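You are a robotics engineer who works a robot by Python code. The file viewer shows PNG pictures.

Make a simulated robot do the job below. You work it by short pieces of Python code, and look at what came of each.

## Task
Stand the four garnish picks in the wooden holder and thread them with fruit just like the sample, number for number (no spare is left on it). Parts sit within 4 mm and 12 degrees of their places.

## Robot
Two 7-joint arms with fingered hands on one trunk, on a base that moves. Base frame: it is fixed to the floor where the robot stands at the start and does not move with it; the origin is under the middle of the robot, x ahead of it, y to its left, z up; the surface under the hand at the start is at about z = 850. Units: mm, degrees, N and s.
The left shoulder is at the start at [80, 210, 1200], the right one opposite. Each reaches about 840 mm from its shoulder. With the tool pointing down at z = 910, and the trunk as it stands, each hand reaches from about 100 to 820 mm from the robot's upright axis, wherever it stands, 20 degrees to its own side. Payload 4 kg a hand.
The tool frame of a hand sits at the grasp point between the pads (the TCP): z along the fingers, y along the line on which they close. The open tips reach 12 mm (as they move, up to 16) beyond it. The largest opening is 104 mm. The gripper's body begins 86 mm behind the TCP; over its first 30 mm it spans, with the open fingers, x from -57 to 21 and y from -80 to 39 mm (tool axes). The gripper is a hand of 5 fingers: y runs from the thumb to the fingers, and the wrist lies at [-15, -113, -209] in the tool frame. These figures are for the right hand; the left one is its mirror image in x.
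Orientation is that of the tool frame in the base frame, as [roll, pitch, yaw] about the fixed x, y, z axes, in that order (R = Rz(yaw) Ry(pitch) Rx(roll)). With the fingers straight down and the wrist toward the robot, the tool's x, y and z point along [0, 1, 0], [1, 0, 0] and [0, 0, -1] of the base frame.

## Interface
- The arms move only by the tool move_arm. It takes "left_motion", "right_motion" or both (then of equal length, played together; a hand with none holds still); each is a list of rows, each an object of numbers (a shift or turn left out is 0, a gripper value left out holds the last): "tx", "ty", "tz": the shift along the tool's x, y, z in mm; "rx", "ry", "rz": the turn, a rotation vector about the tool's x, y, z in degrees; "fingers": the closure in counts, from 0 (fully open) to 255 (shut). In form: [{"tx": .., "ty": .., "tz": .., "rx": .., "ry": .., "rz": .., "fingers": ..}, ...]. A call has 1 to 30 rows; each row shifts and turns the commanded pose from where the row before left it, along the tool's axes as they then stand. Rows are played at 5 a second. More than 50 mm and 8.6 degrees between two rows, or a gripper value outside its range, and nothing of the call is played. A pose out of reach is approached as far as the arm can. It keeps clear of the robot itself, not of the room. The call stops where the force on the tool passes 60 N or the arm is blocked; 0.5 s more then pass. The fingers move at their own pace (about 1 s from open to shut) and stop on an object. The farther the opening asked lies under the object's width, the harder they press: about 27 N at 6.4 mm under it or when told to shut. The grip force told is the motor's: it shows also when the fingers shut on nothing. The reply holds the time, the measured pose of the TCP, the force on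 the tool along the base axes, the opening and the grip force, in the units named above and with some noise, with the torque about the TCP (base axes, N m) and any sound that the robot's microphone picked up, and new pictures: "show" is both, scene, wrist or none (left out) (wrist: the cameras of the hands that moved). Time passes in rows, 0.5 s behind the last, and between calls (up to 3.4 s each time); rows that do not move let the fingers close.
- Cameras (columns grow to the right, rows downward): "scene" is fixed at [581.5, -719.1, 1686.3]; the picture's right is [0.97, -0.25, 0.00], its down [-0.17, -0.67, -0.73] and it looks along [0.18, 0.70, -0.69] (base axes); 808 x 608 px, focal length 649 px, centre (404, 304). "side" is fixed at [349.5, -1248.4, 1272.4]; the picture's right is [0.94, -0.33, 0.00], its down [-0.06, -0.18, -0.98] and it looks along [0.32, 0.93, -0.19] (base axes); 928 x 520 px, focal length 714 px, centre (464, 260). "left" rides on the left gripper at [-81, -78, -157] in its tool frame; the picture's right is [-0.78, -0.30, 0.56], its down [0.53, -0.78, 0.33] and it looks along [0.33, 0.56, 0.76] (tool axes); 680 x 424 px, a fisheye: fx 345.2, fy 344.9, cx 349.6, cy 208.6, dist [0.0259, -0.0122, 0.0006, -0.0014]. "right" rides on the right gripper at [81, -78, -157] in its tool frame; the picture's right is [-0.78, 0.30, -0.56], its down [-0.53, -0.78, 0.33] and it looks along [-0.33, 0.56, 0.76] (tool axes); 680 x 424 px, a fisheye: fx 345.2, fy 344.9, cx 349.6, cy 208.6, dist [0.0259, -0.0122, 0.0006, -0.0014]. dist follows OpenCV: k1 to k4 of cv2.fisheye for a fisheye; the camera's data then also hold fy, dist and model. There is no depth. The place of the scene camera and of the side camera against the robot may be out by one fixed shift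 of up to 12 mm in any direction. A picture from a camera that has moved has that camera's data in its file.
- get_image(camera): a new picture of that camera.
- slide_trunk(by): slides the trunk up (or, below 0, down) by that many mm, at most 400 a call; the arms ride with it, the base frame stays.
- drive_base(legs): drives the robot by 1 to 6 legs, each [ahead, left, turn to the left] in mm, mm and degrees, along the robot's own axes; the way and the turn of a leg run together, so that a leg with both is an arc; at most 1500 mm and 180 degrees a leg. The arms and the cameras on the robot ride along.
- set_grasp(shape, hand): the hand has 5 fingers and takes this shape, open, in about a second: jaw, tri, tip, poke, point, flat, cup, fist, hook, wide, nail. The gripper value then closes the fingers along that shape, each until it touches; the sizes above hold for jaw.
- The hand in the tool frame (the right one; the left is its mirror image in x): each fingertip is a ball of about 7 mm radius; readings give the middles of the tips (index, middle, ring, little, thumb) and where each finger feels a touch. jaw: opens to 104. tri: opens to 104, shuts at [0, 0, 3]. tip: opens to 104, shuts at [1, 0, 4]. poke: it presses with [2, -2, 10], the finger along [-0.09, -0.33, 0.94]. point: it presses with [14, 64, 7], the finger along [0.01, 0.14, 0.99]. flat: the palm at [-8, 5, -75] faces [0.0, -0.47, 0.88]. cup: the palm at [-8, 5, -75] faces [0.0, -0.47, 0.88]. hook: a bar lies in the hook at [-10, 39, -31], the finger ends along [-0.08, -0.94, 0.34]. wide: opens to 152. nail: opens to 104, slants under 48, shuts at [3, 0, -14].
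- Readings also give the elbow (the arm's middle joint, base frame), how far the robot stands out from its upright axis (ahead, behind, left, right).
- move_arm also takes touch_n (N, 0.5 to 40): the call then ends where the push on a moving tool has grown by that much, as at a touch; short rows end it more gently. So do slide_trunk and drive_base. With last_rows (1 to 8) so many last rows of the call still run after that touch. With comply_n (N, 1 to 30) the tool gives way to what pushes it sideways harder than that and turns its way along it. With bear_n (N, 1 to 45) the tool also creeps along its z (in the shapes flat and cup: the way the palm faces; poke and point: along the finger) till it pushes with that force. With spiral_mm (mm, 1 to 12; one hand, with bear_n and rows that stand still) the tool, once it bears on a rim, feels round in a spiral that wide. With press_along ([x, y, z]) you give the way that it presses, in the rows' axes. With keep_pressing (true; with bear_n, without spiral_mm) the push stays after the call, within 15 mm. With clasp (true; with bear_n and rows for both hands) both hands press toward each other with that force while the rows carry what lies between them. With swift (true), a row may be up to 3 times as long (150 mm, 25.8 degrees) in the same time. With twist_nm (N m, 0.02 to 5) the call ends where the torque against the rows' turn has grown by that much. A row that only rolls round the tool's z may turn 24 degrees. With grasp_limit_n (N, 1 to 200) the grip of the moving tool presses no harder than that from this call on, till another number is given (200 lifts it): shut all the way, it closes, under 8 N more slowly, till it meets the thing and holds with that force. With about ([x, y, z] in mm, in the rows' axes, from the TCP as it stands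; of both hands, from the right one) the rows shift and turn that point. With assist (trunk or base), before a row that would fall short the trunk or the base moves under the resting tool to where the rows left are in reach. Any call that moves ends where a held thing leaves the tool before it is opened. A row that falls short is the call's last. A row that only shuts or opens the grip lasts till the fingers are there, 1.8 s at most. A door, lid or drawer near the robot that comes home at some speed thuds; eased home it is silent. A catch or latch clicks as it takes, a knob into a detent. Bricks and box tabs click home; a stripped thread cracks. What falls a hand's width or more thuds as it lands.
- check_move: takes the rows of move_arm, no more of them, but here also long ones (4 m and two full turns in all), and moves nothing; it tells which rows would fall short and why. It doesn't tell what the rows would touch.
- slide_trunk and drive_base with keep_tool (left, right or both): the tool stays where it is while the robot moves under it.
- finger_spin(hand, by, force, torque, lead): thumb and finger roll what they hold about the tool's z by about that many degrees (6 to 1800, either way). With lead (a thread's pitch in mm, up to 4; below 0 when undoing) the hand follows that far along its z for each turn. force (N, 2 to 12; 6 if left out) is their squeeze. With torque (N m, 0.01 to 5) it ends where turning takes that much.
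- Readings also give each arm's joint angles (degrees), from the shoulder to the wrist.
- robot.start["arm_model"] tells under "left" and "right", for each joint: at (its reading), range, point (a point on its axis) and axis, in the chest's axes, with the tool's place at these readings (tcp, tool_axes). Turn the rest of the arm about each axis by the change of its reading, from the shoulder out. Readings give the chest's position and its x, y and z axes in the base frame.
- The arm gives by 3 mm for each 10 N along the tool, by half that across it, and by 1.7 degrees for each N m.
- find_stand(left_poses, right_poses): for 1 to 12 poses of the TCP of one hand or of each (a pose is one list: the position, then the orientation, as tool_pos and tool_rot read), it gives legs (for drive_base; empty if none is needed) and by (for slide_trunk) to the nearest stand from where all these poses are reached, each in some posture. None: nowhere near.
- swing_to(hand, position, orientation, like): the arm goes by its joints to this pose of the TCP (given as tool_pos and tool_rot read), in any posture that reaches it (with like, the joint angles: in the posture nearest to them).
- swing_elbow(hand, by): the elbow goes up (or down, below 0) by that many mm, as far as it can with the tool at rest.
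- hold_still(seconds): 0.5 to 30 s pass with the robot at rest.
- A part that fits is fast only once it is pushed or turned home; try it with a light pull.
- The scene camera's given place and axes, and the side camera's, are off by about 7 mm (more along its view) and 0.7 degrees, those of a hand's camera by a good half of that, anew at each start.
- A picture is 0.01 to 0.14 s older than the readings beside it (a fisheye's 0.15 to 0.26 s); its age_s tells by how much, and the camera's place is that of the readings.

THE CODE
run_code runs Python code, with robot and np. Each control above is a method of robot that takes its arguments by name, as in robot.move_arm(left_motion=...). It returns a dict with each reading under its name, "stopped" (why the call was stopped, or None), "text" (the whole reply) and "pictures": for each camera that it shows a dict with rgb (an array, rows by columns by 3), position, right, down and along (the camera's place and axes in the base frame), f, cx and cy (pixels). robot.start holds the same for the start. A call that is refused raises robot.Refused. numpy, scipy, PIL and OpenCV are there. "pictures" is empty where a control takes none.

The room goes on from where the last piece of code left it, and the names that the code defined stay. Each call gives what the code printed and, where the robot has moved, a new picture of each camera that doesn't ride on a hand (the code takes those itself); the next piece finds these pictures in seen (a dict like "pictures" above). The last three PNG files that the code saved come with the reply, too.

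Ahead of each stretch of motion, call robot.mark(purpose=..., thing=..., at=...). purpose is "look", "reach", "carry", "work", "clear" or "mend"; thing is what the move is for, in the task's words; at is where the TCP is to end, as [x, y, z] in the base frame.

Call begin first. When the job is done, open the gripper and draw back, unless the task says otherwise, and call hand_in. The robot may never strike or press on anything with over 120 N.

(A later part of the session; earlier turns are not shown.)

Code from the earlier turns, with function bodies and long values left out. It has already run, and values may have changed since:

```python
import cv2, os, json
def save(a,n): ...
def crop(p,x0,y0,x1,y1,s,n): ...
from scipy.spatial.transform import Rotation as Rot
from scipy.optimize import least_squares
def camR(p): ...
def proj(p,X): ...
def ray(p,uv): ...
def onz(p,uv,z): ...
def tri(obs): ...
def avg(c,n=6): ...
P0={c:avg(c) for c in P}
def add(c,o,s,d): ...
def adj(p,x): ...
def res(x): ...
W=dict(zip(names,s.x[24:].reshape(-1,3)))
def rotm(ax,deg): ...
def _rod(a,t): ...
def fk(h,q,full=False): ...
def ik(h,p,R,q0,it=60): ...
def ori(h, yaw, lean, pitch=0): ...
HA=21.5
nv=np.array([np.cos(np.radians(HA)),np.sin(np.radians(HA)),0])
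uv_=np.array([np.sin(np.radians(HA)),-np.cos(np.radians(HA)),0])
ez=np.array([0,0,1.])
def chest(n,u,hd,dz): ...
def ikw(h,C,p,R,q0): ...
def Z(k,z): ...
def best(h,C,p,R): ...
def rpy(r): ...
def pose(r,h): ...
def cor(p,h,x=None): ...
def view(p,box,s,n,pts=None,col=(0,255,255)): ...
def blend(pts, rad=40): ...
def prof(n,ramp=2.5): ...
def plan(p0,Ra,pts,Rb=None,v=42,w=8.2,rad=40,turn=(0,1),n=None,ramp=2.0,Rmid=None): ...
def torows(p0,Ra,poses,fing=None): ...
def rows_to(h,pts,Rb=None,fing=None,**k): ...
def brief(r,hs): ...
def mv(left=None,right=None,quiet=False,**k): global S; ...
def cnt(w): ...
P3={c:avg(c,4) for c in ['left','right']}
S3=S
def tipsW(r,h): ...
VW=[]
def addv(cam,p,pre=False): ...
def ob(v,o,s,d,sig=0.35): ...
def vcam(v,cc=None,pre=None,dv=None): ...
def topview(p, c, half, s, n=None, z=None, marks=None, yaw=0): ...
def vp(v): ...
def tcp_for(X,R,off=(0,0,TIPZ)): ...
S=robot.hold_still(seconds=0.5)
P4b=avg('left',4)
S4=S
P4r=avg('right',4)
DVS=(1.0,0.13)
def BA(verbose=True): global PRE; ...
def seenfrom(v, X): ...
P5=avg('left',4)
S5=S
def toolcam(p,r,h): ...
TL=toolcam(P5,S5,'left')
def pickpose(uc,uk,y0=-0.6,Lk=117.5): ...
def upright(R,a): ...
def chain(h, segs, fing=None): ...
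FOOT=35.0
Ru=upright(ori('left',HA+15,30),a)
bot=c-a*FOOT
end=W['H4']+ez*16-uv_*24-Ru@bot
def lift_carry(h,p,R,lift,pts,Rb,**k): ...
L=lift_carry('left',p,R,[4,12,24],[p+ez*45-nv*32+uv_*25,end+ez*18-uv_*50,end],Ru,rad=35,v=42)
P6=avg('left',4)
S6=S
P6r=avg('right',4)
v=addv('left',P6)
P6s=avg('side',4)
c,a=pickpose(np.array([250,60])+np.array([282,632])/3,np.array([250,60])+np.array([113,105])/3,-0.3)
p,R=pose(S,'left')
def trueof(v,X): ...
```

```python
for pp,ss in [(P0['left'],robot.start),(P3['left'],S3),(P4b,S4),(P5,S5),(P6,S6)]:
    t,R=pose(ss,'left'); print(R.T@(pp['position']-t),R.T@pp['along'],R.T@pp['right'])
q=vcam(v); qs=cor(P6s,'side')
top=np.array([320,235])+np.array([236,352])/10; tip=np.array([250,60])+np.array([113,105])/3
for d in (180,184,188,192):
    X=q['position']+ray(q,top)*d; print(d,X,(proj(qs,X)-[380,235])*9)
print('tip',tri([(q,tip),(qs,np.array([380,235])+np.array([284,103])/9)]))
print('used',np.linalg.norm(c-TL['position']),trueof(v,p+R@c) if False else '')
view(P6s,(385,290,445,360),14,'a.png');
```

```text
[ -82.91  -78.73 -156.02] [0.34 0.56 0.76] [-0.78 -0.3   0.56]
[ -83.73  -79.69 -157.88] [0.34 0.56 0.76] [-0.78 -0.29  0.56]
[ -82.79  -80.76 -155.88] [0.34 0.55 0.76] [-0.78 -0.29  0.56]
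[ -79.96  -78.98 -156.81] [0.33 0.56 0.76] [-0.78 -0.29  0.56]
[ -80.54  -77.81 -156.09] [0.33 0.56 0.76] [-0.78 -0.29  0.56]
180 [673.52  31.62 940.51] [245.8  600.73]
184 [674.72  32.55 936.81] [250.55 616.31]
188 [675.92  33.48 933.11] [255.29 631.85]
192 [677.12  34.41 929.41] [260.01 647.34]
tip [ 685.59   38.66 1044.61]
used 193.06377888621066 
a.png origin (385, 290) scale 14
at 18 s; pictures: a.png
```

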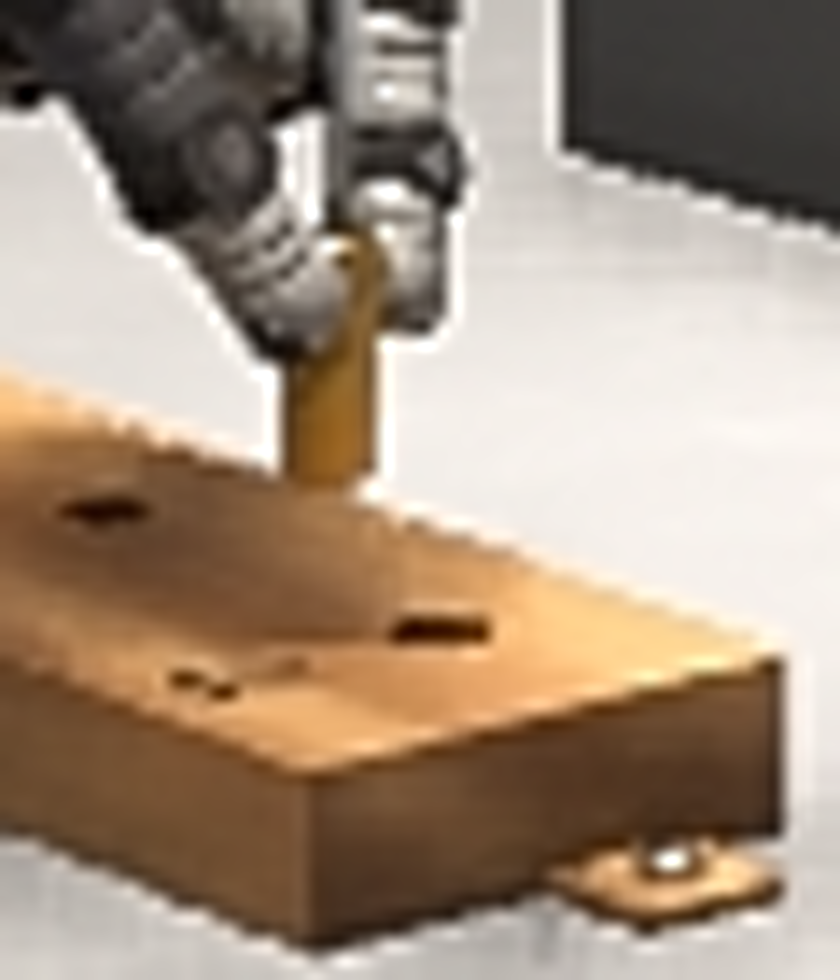

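```python
MNT={}
for h,lst in dict(left=[(P0['left'],robot.start),(P3['left'],S3),(P4b,S4),(P5,S5),(P6,S6)],right=[(P0['right'],robot.start),(P3['right'],S3),(P4r,S4),(P6r,S6)]).items():
    Rs=[pose(ss,h)[1].T@camR(pp) for pp,ss in lst]; Rm=Rot.from_matrix(Rs).mean()
    print(h,[np.degrees((Rm.inv()*Rot.from_matrix(x)).as_rotvec()) for x in Rs]); print(np.round(Rm.as_matrix().T,3).tolist())
    MNT[h]=(np.array([-81. if h=='left' else 81.,-78,-157]),Rm.as_matrix())
def rawtool(p,h):
    R=camR(p)@MNT[h][1].T; return p['position']-R@MNT[h][0],R
def TC(h):
    o={k:x for k,x in P0[h].items() if k!='rgb'}; o['position']=MNT[h][0]; o['right'],o['down'],o['along']=MNT[h][1].T
    return cor(o,h)
def vtool(v):
    # tool pose in the map, from a localised view
    q=vcam(v); t=TC(v['cam']); R=camR(q)@camR(t).T; return q['position']-R@t['position'],R
def setfix(v,lst):
    t,R=rawtool(v['p'],v['cam']); v['fix']=[(t+R@np.array(X,float),np.array(u,float),s) for X,u,s in lst]
setfix(VW[6],[((-0.3,25.3,3.5),np.array([300,60])+np.array([178,891])/5,1.2),((-0.1,-26,2.8),np.array([300,60])+np.array([305,1271])/5,1.3)])
setfix(VW[8],[((-0.2,22.6,3.8),np.array([290,60])+np.array([186,728])/4,1.3),((0,-23.6,2.8),np.array([290,60])+np.array([279,994])/4,1.2)])
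setfix(VW[7],[((0.1,38.3,3.4),np.array([180,160])+np.array([708,256])/4,1.2),((0,-39,3.0),np.array([180,160])+np.array([542,735])/4,1.3)])
BA()
TL=TC('left'); print(TL['position'])
for j,ss in [(6,S3),(8,S4),(9,S6)]: print(vtool(VW[j])[0],ss['left_tool_pos'],rawtool(VW[j]['p'],'left')[0],ss['chest position'])
v=VW[9]; p,R=vtool(v); qs=cor(P6s,'side')
for y0 in (-1.5,-0.7,0):
    c,a=pickpose(top,tip,y0); print(y0,c,a,R@a,[(proj(qs,p+R@(c+l*a))-[385,290])*14 for l in (117.5,0,-25,-35)])
print((proj(qs,W['H4'])-[385,290])*14,(proj(qs,W['N4'])-[385,290])*14,W['H4'],W['N4b'])
```

```text
left [array([-0.02,  0.  ,  0.08]), array([-0.07, -0.06, -0.04]), array([-0.1 , -0.04,  0.02]), array([ 0.04,  0.04, -0.07]), array([0.14, 0.05, 0.02])]
[[-0.776, -0.294, 0.557], [0.534, -0.777, 0.333], [0.335, 0.556, 0.761]]
right [array([0.09, 0.05, 0.04]), array([-0.07,  0.03,  0.01]), array([-0.06, -0.03, -0.06]), array([ 0.04, -0.05,  0.01])]
[[-0.777, 0.296, -0.556], [-0.534, -0.777, 0.333], [-0.333, 0.556, 0.761]]
rms 0.5918718093362783 pre [ 0.4  -0.26  0.06 -0.05]
scene [-0.85 -1.81 28.31 -0.36 -0.65 -0.06] [2.4  2.2  2.1  0.1  0.12 0.08]
side [-0.03 -1.46  6.38  0.31 -0.24  0.17] [2.83 2.25 2.87 0.08 0.11 0.07]
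left [ 4.41 -1.86 -4.56 -0.1   0.09 -0.04] [0.51 0.62 1.37 0.11 0.11 0.1 ]
right [ 2.33 -2.37  2.04  0.11  0.3   0.22] [0.59 0.64 1.21 0.11 0.11 0.11]
2 left [ 0.    0.08 -0.03  0.02  0.03  0.06] {'N1': 1.1} []
3 right [ 0.04 -0.11  0.15 -0.07 -0.01 -0.06] {} []
4 left [-0.66 -0.32  0.73  0.02  0.06  0.01] {'Ka': 1.1} []
5 right [-1.06 -0.15  0.38 -0.04  0.02  0.01] {} []
6 left [-0.36  0.14 -1.34 -0.   -0.04 -0.03] {} [array([ 0.36, -0.72]), array([-0.  ,  0.09])]
7 right [ 0.34 -0.33 -1.35  0.03  0.07 -0.02] {} [array([ 0.23, -0.63]), array([ 0.16, -0.73])]
8 left [ 0.98  1.12  0.83 -0.01 -0.02  0.02] {'Ka': 1.3} [array([ 0.84, -0.67]), array([-0.25,  1.92])]
9 left [ 0.63 -0.58  0.44  0.05 -0.06  0.02] {} []
[ -86.94  -80.39 -158.63]
[479.27 418.2  976.54] [479.5, 420.6, 975.8] [479.46 418.1  977.84] [407.9, -175.2, 1249.2]
[517.41 380.13 886.64] [517.1, 382.5, 886.0] [516.4  379.02 885.8 ] [408.1, -175.4, 1249.2]
[678.63  34.15 922.76] [677.2, 34.5, 923.1] [677.82  34.54 922.23] [409.0, -177.3, 1249.0]
-1.5 [-3.24 -1.5  -5.71] [-0.48  0.01 -0.88] [0.05 0.02 1.  ] [array([ 353.49, -623.53]), array([333.8 , 236.12]), array([329.67, 416.02]), array([328.03, 487.69])]
-0.7 [-2.39 -0.7  -4.16] [-0.48  0.03 -0.88] [0.06 0.03 1.  ] [array([ 365.41, -612.21]), array([337.37, 247.8 ]), array([331.49, 428.01]), array([329.15, 499.83])]
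0 [-1.65  0.   -2.8 ] [-0.48  0.04 -0.88] [0.07 0.04 1.  ] [array([ 375.96, -602.2 ]), array([340.49, 258.  ]), array([333.05, 438.46]), array([330.08, 510.4 ])]
[440.48 632.92] [309.21 773.01] [687.35  17.02 877.21] [655.06 -36.59 852.39]
at 18 s; pictures: none, as the robot has not moved
```

```python
FOOT=32.5; ZH=W['H4'][2]
def match(qref,qnew,X,half=11,s=4,srch=6,mask=None):
    A=cv2.cvtColor(topview(qref,X,half,s),cv2.COLOR_RGB2GRAY).astype(np.float32)
    B=cv2.cvtColor(topview(qnew,X,half+srch,s),cv2.COLOR_RGB2GRAY).astype(np.float32)
    m=cv2.matchTemplate(B,A,cv2.TM_CCOEFF_NORMED); _,mx,_,(i,j)=cv2.minMaxLoc(m)
    if not(0<i<m.shape[1]-1 and 0<j<m.shape[0]-1): return None,0
    di=0.5*(m[j,i-1]-m[j,i+1])/(m[j,i-1]-2*m[j,i]+m[j,i+1]); dj=0.5*(m[j-1,i]-m[j+1,i])/(m[j-1,i]-2*m[j,i]+m[j+1,i])
    a=(i+di)/s-srch; b=-((j+dj)/s-srch)
    return proj(qnew,X+np.array([b,-a,0])),mx
def locate(v,show=True):
    ks=[k for k in v['obs'] if k in W]; U=np.array([v['obs'][k][0] for k in ks]); sg=np.array([v['obs'][k][1] for k in ks])[:,None]; X=np.array([W[k] for k in ks])
    f=lambda d: np.r_[((np.atleast_2d(proj(vcam(v,dv=d),X))-U)/sg).ravel(),d[:3]/DVS[0],d[3:]/DVS[1]]
    s=least_squares(f,np.zeros(6),loss='soft_l1',f_scale=2); v['dv']=s.x
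    if show: print('dv',s.x,{k:round(float(np.linalg.norm(proj(vcam(v),W[k])-v['obs'][k][0])),1) for k in ks})
    return vtool(v)
q9=vp(VW[9])
W['D4']=W['H4']-nv*35
save(topview(q9,W['D4'],45,6,marks=[11]),'c.png')
c,a=pickpose(top,tip,-0.7); bot=c-FOOT*a
p,R=vtool(VW[9]); Ru=upright(R,a)
end=W['H4']+ez*3.5-Ru@bot
L=torows(p,R,plan(p,R,[end+ez*6-uv_*3,end],Ru,v=12,rad=8)); print(len(L))
robot.mark(purpose='carry',thing='garnish pick',at=[float(x) for x in end-ez*19])
mv(left=L+[{}])
P7=avg('left',4); v=addv('left',P7)
for k in ['D4','F4','N4','S4']:
    u,sc=match(q9,vp(v),W[k]); print(k,u,sc)
    if sc>0.8: v['obs'][k]=(u,0.35)
p,R=locate(v); print(p,end)
view(vp(v),(250,60,520,400),3,'a.png',W)
view(cor(avg('side',3),'side'),(385,290,445,360),12,'b.png',dict(H4=W['H4'],bot=p+R@bot));
```

```text
4
t 19.4 stopped: None
  left [686.0, 21.9, 908.5] [178.4, 28.3, 125.4] F [0.1, -1.3, 0.7] T [0.0, 0.02, -0.02] w 6.2 gf 20.1 tips [-2.3, 9.6, 3.9] [1.6, -11.5, 1.5] q [30.8, -28.0, -49.0, 124.3, -2.6, -61.1, 15.5] elb [272.6, -94.8, 990.2]
  extra {'left_touch': [[-1.0, 6.9, 3.8], None, None, None, [0.8, -6.3, 2.0]], "left joints allow a turn about the tool's z of": [270.0, 0.0]}
D4 [359.85 346.45] 0.8910050988197327
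F4 None 0
N4 [426.06 364.2 ] 0.8775588870048523
S4 [430.93 295.88] 0.8863100409507751
dv [ 1.68  0.95 -0.8   0.02 -0.07 -0.04] {'D4': 0.3, 'N4': 1.2, 'S4': 0.5}
[687.73  21.51 907.42] [687.97  17.6  908.44]
a.png origin (250, 60) scale 3
b.png origin (385, 290) scale 12
at 19 s; pictures: scene, side, c.png, a.png, b.png
```

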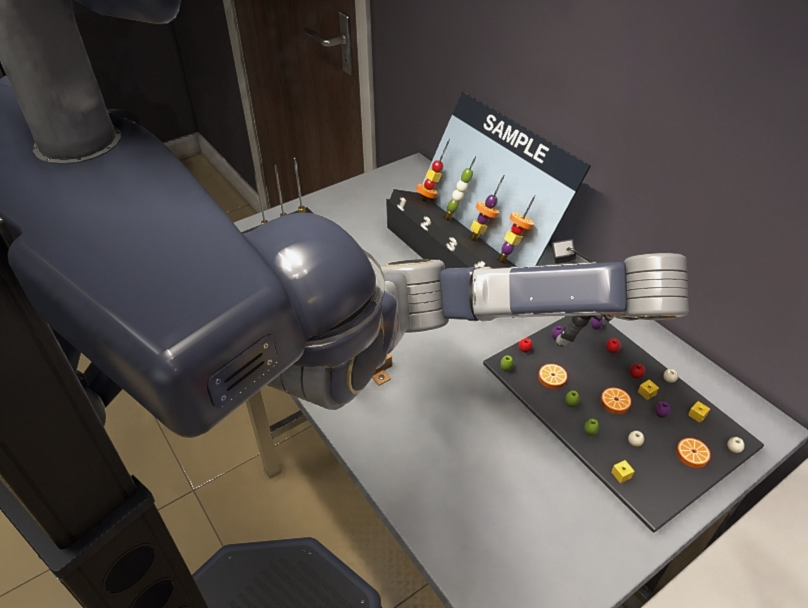

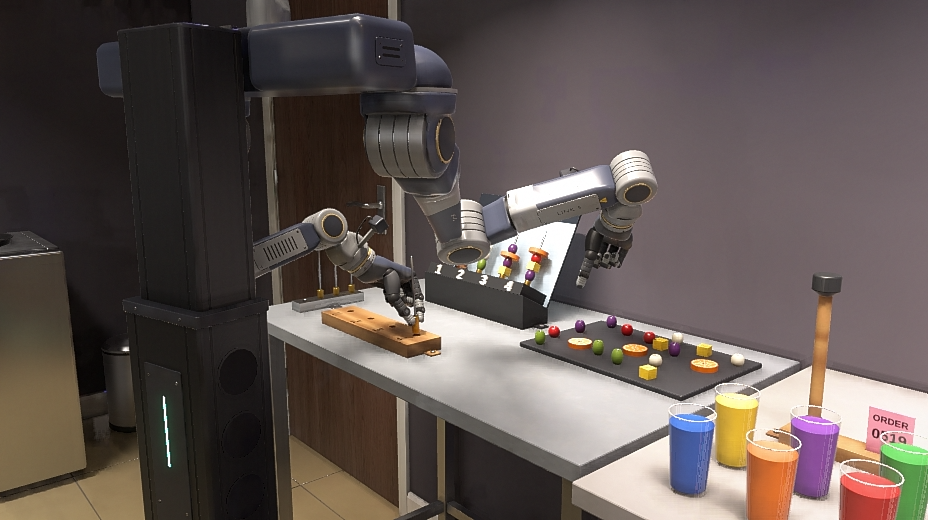

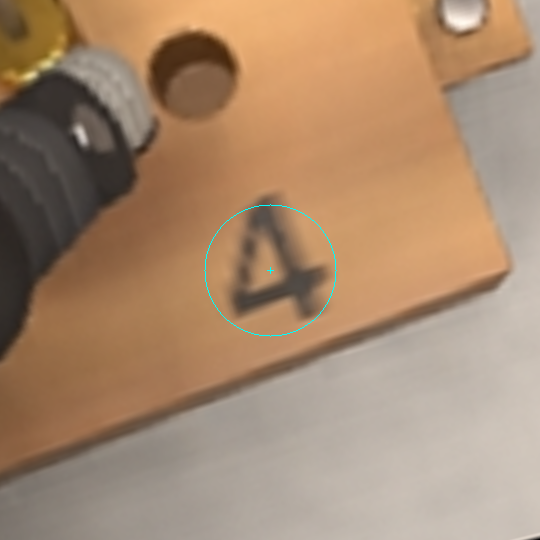

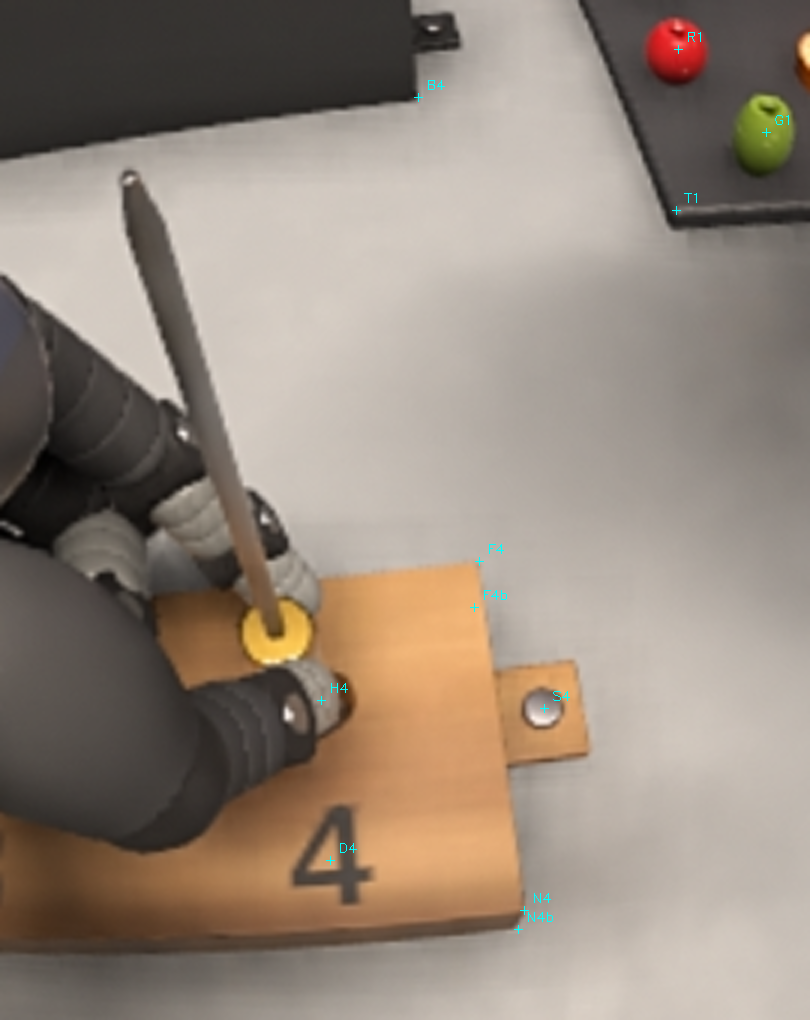

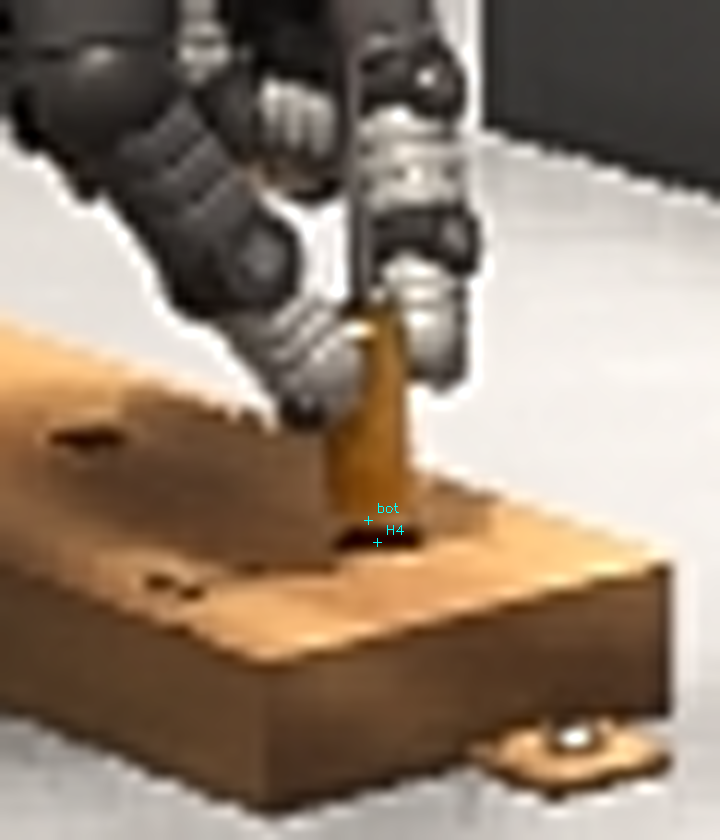

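```python
print(S['chest position'],S['chest axes'])
S=robot.hold_still(seconds=0.5); brief(S,['left']); print(S['chest position'])
P8=avg('left',4)
ims=[view(pp,(270,80,390,320),3,None) for pp in (P5,P6,P7,P8)]
save(np.hstack(ims),'a.png')
```

```text
[409.1, -177.2, 1249.5] [[0.8022, 0.597, -0.0017], [-0.597, 0.8022, 0.0005], [0.0017, 0.0006, 1.0]]
t 19.9 stopped: None
  left [686.1, 22.0, 908.7] [178.4, 28.3, 125.4] F [-0.4, -0.1, -0.6] T [0.03, 0.02, -0.02] w 7.2 gf 20.1 tips [-2.5, 8.9, 5.2] [0.5, -13.1, 1.6] q [30.8, -28.0, -49.0, 124.3, -2.7, -61.1, 15.5] elb [272.6, -94.8, 990.2]
  extra {'left_mean force': [0.23, 0.04, -0.15], 'left_touch': [[-1.1, 5.3, 3.7], None, None, None, [0.0, -8.5, 1.6]], 'right_mean force': [-0.09, -0.27, -0.21]}
[409.2, -177.1, 1249.4]
at 20 s; pictures: scene, side, a.png
```

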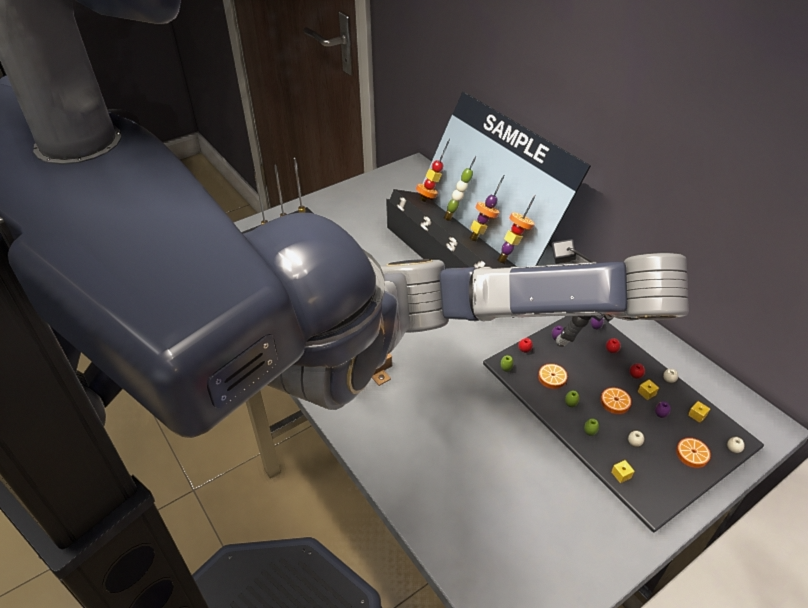

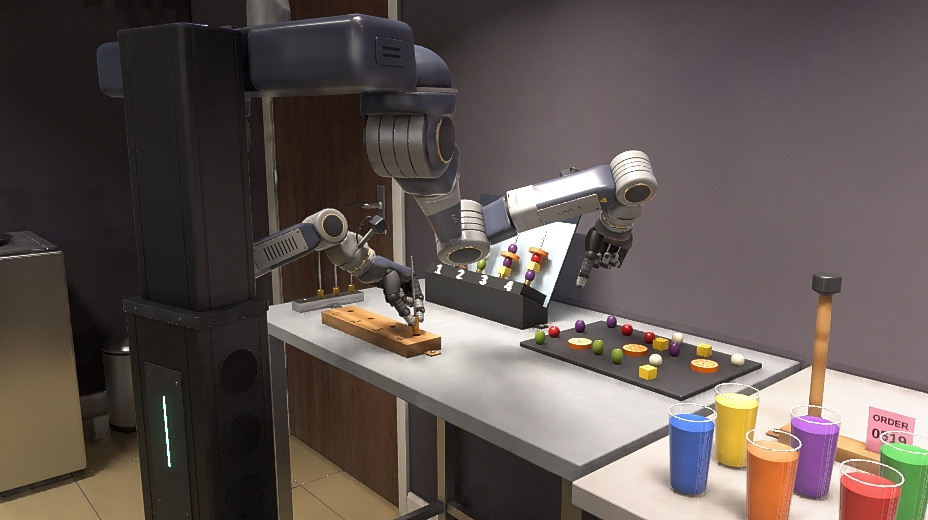

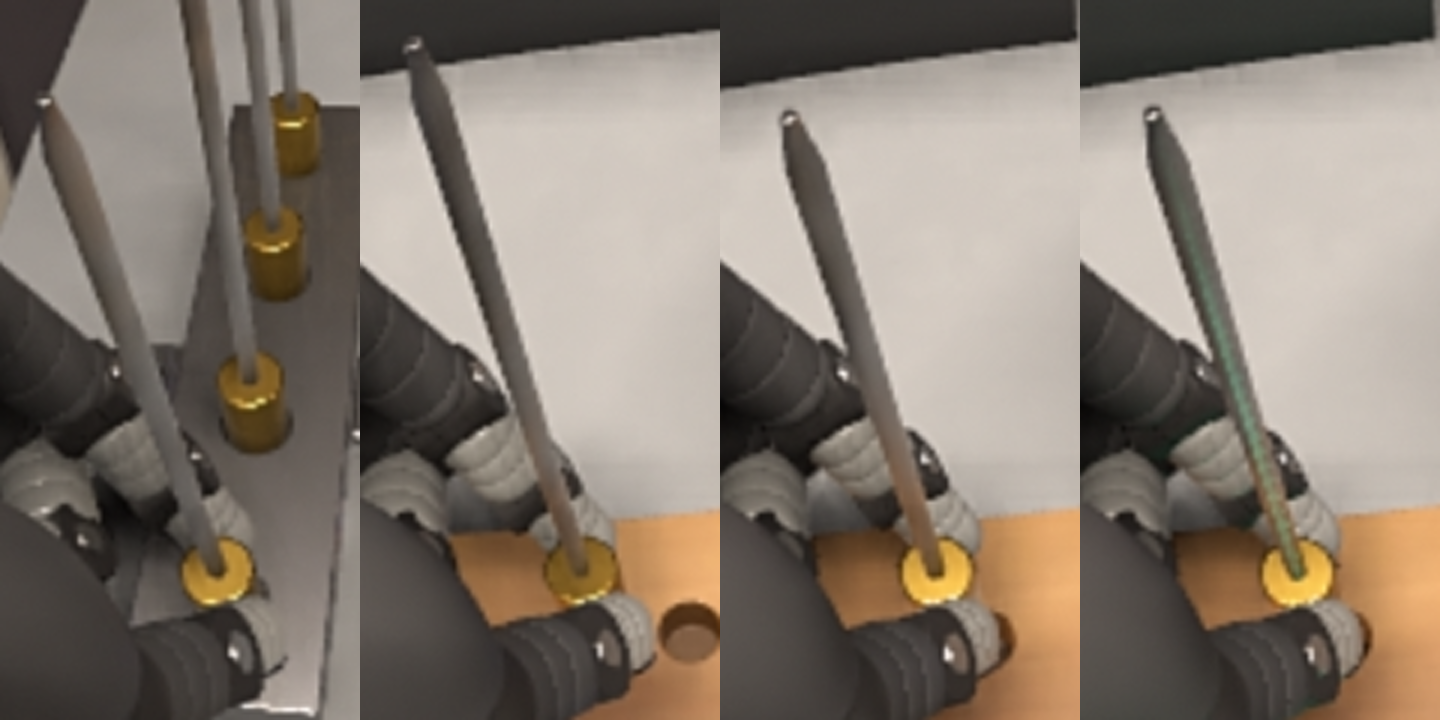

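```python
v=addv('left',P8)
for k in ['D4','N4','S4']:
    u,sc=match(q9,vp(v),W[k]); print(k,u,sc)
    if sc>0.8: v['obs'][k]=(u,0.35)
u,sc=match(q9,vp(v),W['F4'],half=7); print(u,sc)
p,R=locate(v)
top=np.array([270,80])+np.array([1297-1080,573])/3; tip=np.array([270,80])+np.array([1153-1080,115])/3
qs=cor(avg('side',4),'side')
for y0 in (-1.8,-1.0,-0.3):
    c,a=pickpose(top,tip,y0); print(y0,c,a,R@a,'bottom-hole',p+R@(c-FOOT*a)-W['H4'])
c,a=pickpose(top,tip,-1.0)
view(qs,(385,245,445,350),9,'a.png',dict(H4=W['H4'],bot=p+R@(c-FOOT*a),top=p+R@c,tip=p+R@(c+117.5*a)))
save(np.hstack([topview(vp(v),W['H4'],25,10,marks=[7.7]),topview(q9,W['H4'],25,10,marks=[7.7])]),'b.png')
```

```text
D4 [358.7  345.91] 0.8915500640869141
N4 [425.36 363.9 ] 0.8363293409347534
S4 [430.28 295.49] 0.8690026998519897
None 0
dv [ 1.57  0.3  -1.32 -0.02 -0.06 -0.02] {'D4': 0.5, 'N4': 1.5, 'S4': 0.4}
-1.8 [-2.62 -1.8  -6.25] [-0.48 -0.07 -0.87] [-0.07 -0.07  0.99] bottom-hole [0.76 5.47 4.22]
-1.0 [-1.76 -1.   -4.7 ] [-0.48 -0.06 -0.87] [-0.07 -0.06  1.  ] bottom-hole [1.15 5.78 2.43]
-0.3 [-1.01 -0.3  -3.34] [-0.48 -0.05 -0.87] [-0.06 -0.06  1.  ] bottom-hole [1.48 6.04 0.88]
a.png origin (385, 245) scale 9
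at 20 s; pictures: a.png, b.png
```

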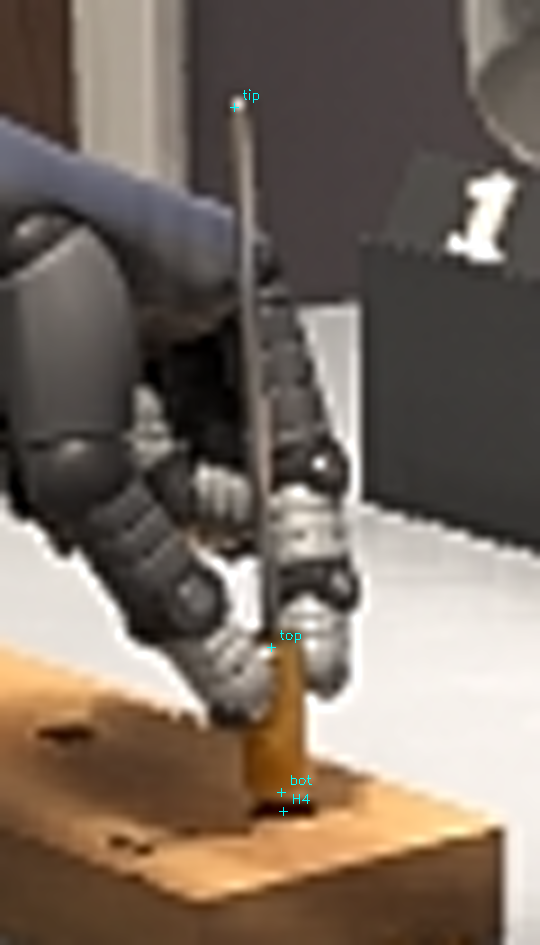

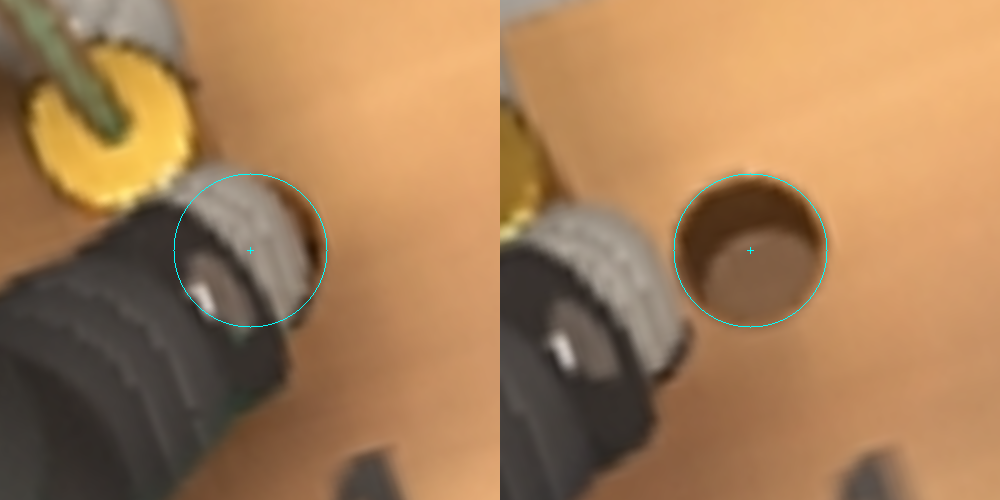

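```python
def wrows(R,steps,fing=None):
    return [dict(zip(['tx','ty','tz'],[round(float(x),3) for x in R.T@np.array(s,float)])) for s in steps]
z0=S['left_tool_pos'][2]
steps=[(-1.0,-5.6,0),(0,0,-1),(0,0,-3),(0,0,-3)]+[(0.5,0.45,-3.5)]*4
mv(left=wrows(R,steps),touch_n=4)
print('sank',z0-S['left_tool_pos'][2])
P9=avg('left',4)
view(P9,(250,60,520,400),3,'a.png')
view(avg('side',3),(385,245,445,360),9,'b.png');
```

```text
t 21.5 stopped: stopped in row 5 (left hand): the force on the tool changed by as much as was asked; the commanded pose now lies on the row's line, as far along as the tool got
  left [686.5, 15.2, 904.0] [178.4, 28.3, 125.4] F [0.7, 0.1, -0.7] T [0.0, 0.04, -0.03] w 7.1 gf 19.6 tips [-2.5, 8.9, 5.2] [-2.7, -13.1, 3.3] q [30.0, -29.1, -48.9, 124.0, -3.6, -59.7, 15.7] elb [266.7, -101.0, 992.7]
  extra {'left_touch': [[-1.3, 4.3, 4.2], None, None, None, [-1.8, -8.4, 2.0]], "left joints allow a turn about the tool's z of": [340.0, 0.0], 'stopped in row 5 (left hand)': "the force on the tool changed by as much as was asked; the commanded pose now lies on the row's line, as far along as the tool got"}
sank 4.7000000000000455
a.png origin (250, 60) scale 3
b.png origin (385, 245) scale 9
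at 22 s; pictures: scene, side, a.png, b.png
```

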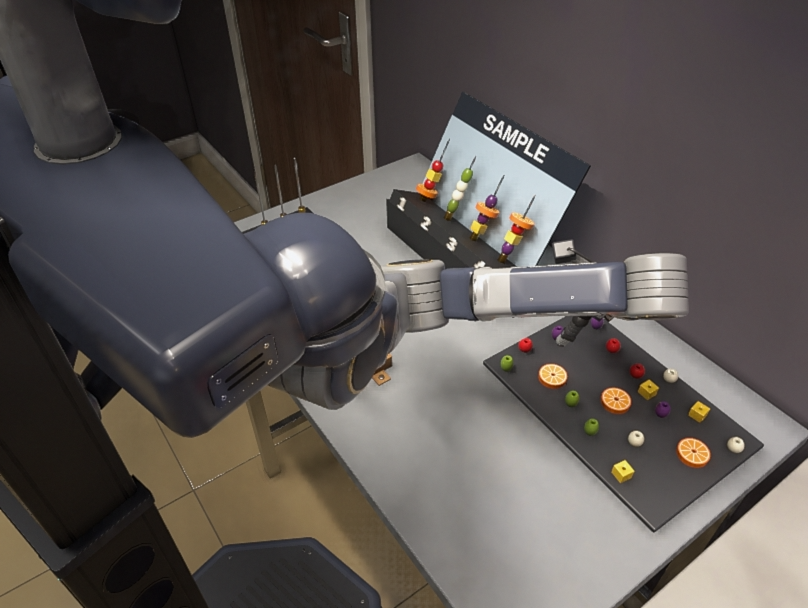

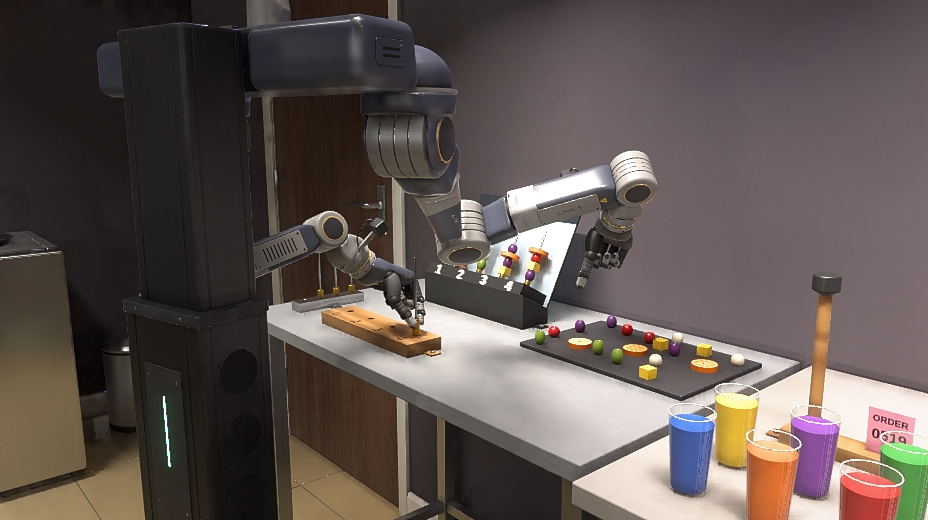

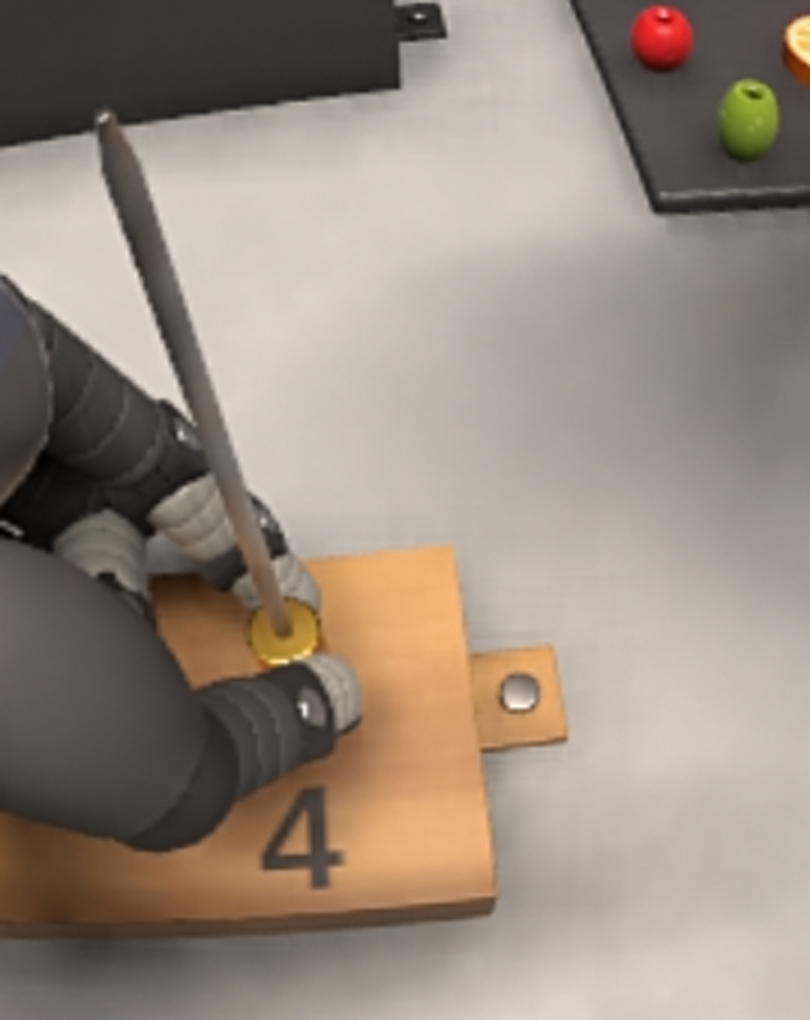

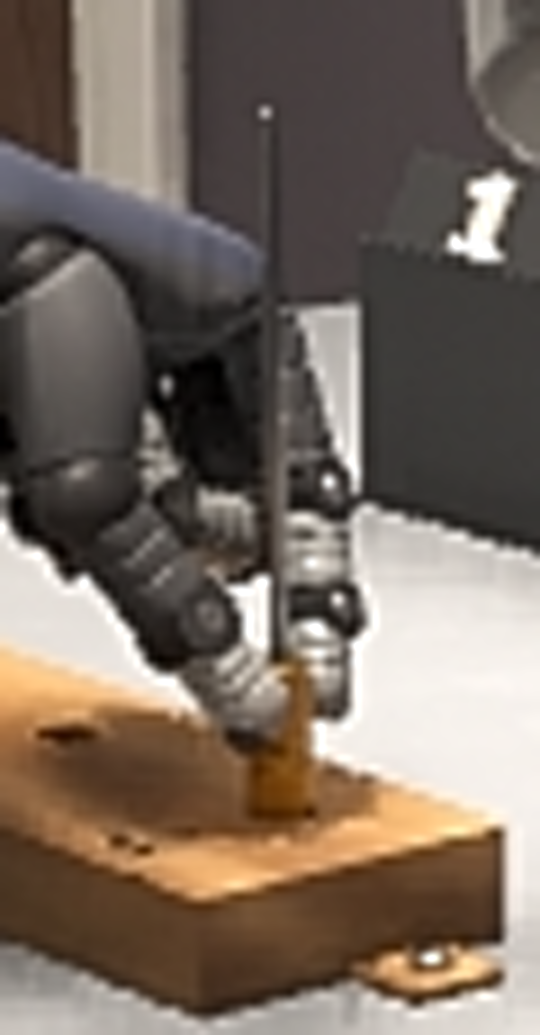

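```python
v=addv('left',P9)
for k in ['D4','N4','S4']:
    u,sc=match(q9,vp(v),W[k]); print(k,u,sc)
    if sc>0.8: v['obs'][k]=(u,0.35)
ob(v,(250,60),3,dict(F4=(453,546),N4=(496,897),B4=(400,87),R1=(661,38),G1=(748,120)),0.45)
p,R=locate(v); print(p)
top=np.array([250,60])+np.array([284,633])/3; tip=np.array([250,60])+np.array([106,118])/3
qs=cor(avg('side',4),'side')
for y0 in (-2.5,-1.8,-1.0,-0.3):
    c,a=pickpose(top,tip,y0); print(y0,c,a,R@a,'bottom-hole',p+R@(c-FOOT*a)-W['H4'],(proj(qs,p+R@(c+117.5*a))-[385,245])*9)
c,a=pickpose(top,tip,-1.5)
view(qs,(400,310,435,345),24,'a.png',dict(H4=W['H4'],bot=p+R@(c-FOOT*a),top=p+R@c,tip=p+R@(c+117.5*a)))
view(cor(avg('right',4),'right'),(0,180,80,280),9,'b.png');
```

```text
D4 [349.99 340.88] 0.8479477763175964
N4 [418.53 359.81] 0.7647662162780762
S4 [423.28 290.85] 0.8682997226715088
dv [-0.42  0.2  -0.09 -0.01 -0.02 -0.13] {'D4': 0.3, 'S4': 0.3, 'F4': 0.2, 'N4': 0.6, 'B4': 0.4, 'R1': 0.1, 'G1': 0.3}
[686.7   15.03 904.83]
-2.5 [-3.96 -2.5  -6.17] [-0.47 -0.   -0.88] [-0.02 -0.01  1.  ] bottom-hole [-1.73 -3.69  2.38] [253.19 105.64]
-1.8 [-3.22 -1.8  -4.8 ] [-0.47  0.01 -0.88] [-0.01 -0.    1.  ] bottom-hole [-1.47 -3.49  0.83] [260.   111.23]
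-1.0 [-2.37 -1.   -3.23] [-0.47  0.03 -0.88] [-0.    0.01  1.  ] bottom-hole [-1.17 -3.28 -0.94] [267.85 117.67]
-0.3 [-1.62 -0.3  -1.86] [-0.47  0.04 -0.88] [0.01 0.01 1.  ] bottom-hole [-0.92 -3.1  -2.48] [274.79 123.37]
a.png origin (400, 310) scale 24
b.png origin (0, 180) scale 9
at 22 s; pictures: a.png, b.png
```

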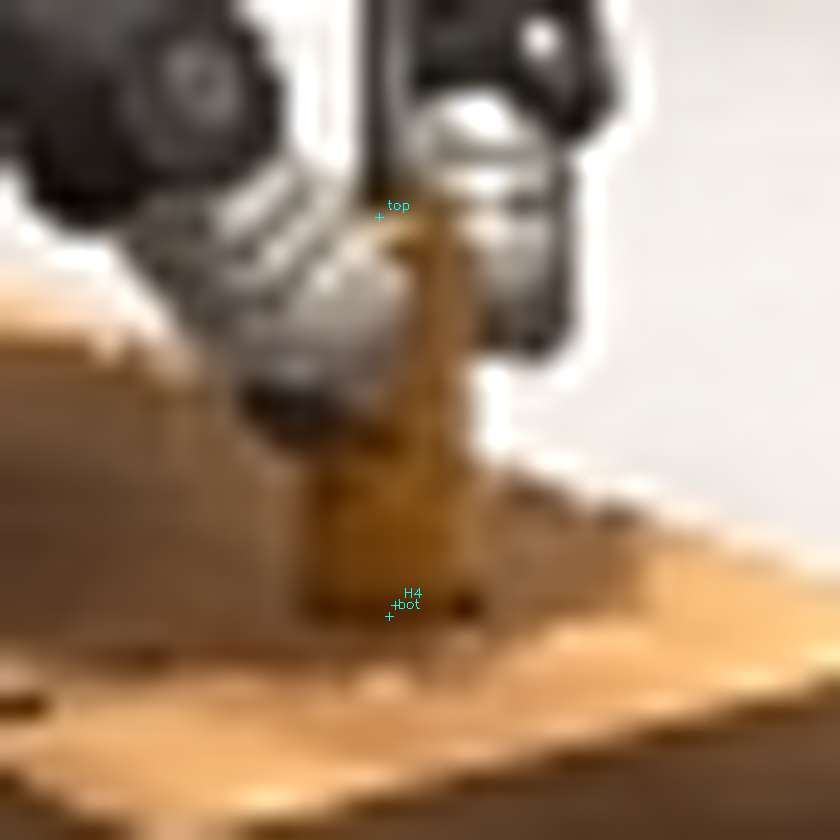

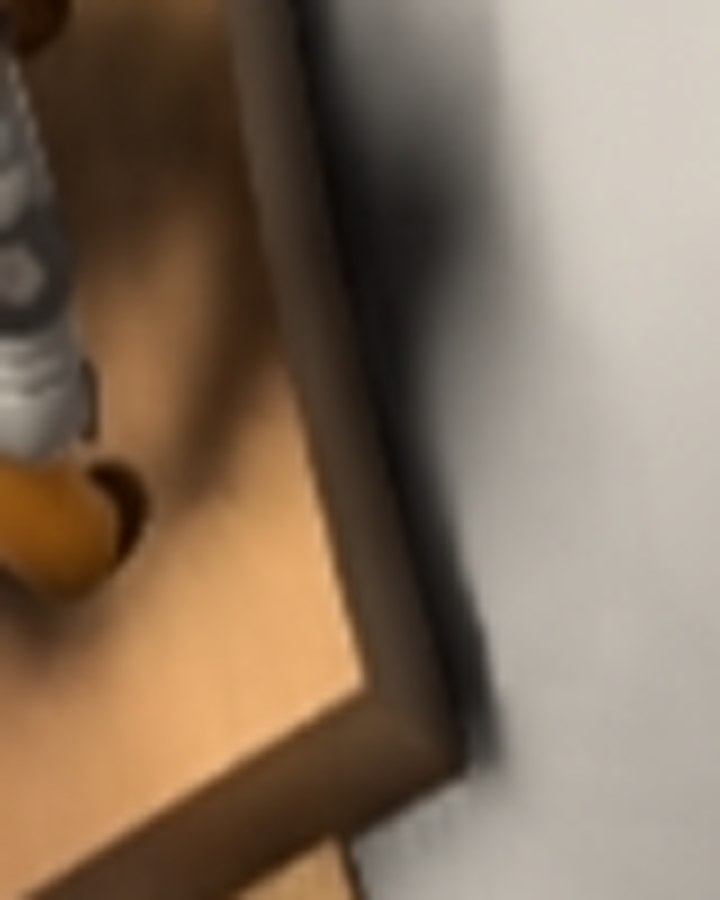

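```python
z0=S['left_tool_pos'][2]
mv(left=wrows(R,[(1.3,3.2,0.4)]))
dn=[float(x) for x in R.T@(-ez)]
mv(left=[{}]*5,bear_n=5,spiral_mm=3,press_along=dn)
print('sank',z0-S['left_tool_pos'][2])
P10=avg('left',4)
view(P10,(250,60,520,400),3,'a.png')
view(avg('side',3),(385,245,445,360),9,'b.png');
```

```text
t 22.0 stopped: None
  left [686.1, 17.7, 904.7] [178.4, 28.3, 125.4] F [-0.2, -0.6, -0.8] T [0.03, 0.04, -0.02] w 7.1 gf 20.4 tips [-2.5, 8.9, 5.2] [-2.7, -13.1, 3.3] q [30.2, -28.6, -48.7, 123.9, -3.2, -60.0, 15.6] elb [270.1, -101.0, 993.6]
  extra {'left_touch': [[-1.3, 4.1, 3.5], None, None, None, [-2.0, -8.6, 1.9]], "left joints allow a turn about the tool's z of": [340.0, 0.0]}
t 26.8 stopped: stopped in row 5 (left hand): it sank and bears again, or is held from two sides; the commanded pose is now the measured one
  left [687.1, 20.1, 887.7] [178.6, 29.7, 125.7] F [0.5, 0.8, 2.1] T [-0.01, -0.01, -0.01] w 6.6 gf 20.3 tips [-2.5, 8.9, 5.2] [-2.2, -13.0, 2.5] q [28.8, -29.1, -44.7, 121.2, 1.0, -56.4, 13.2] elb [264.6, -98.2, 994.0]
  extra {'left_mean force': [0.57, 0.0, 1.68], 'left_touch': [[-1.2, 6.1, 3.4], None, None, None, [-1.0, -8.9, 2.3]], 'right_mean force': [0.09, 0.02, -0.05], "left joints allow a turn about the tool's z of": [340.0, 0.0], 'the left tool went since the first touch': [0.4, 1.8, -15.8], 'stopped in row 5 (left hand)': 'it sank and bears again, or is held from two sides; the commanded pose is now the measured one'}
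sank 16.299999999999955
a.png origin (250, 60) scale 3
b.png origin (385, 245) scale 9
at 27 s; pictures: scene, side, a.png, b.png
```

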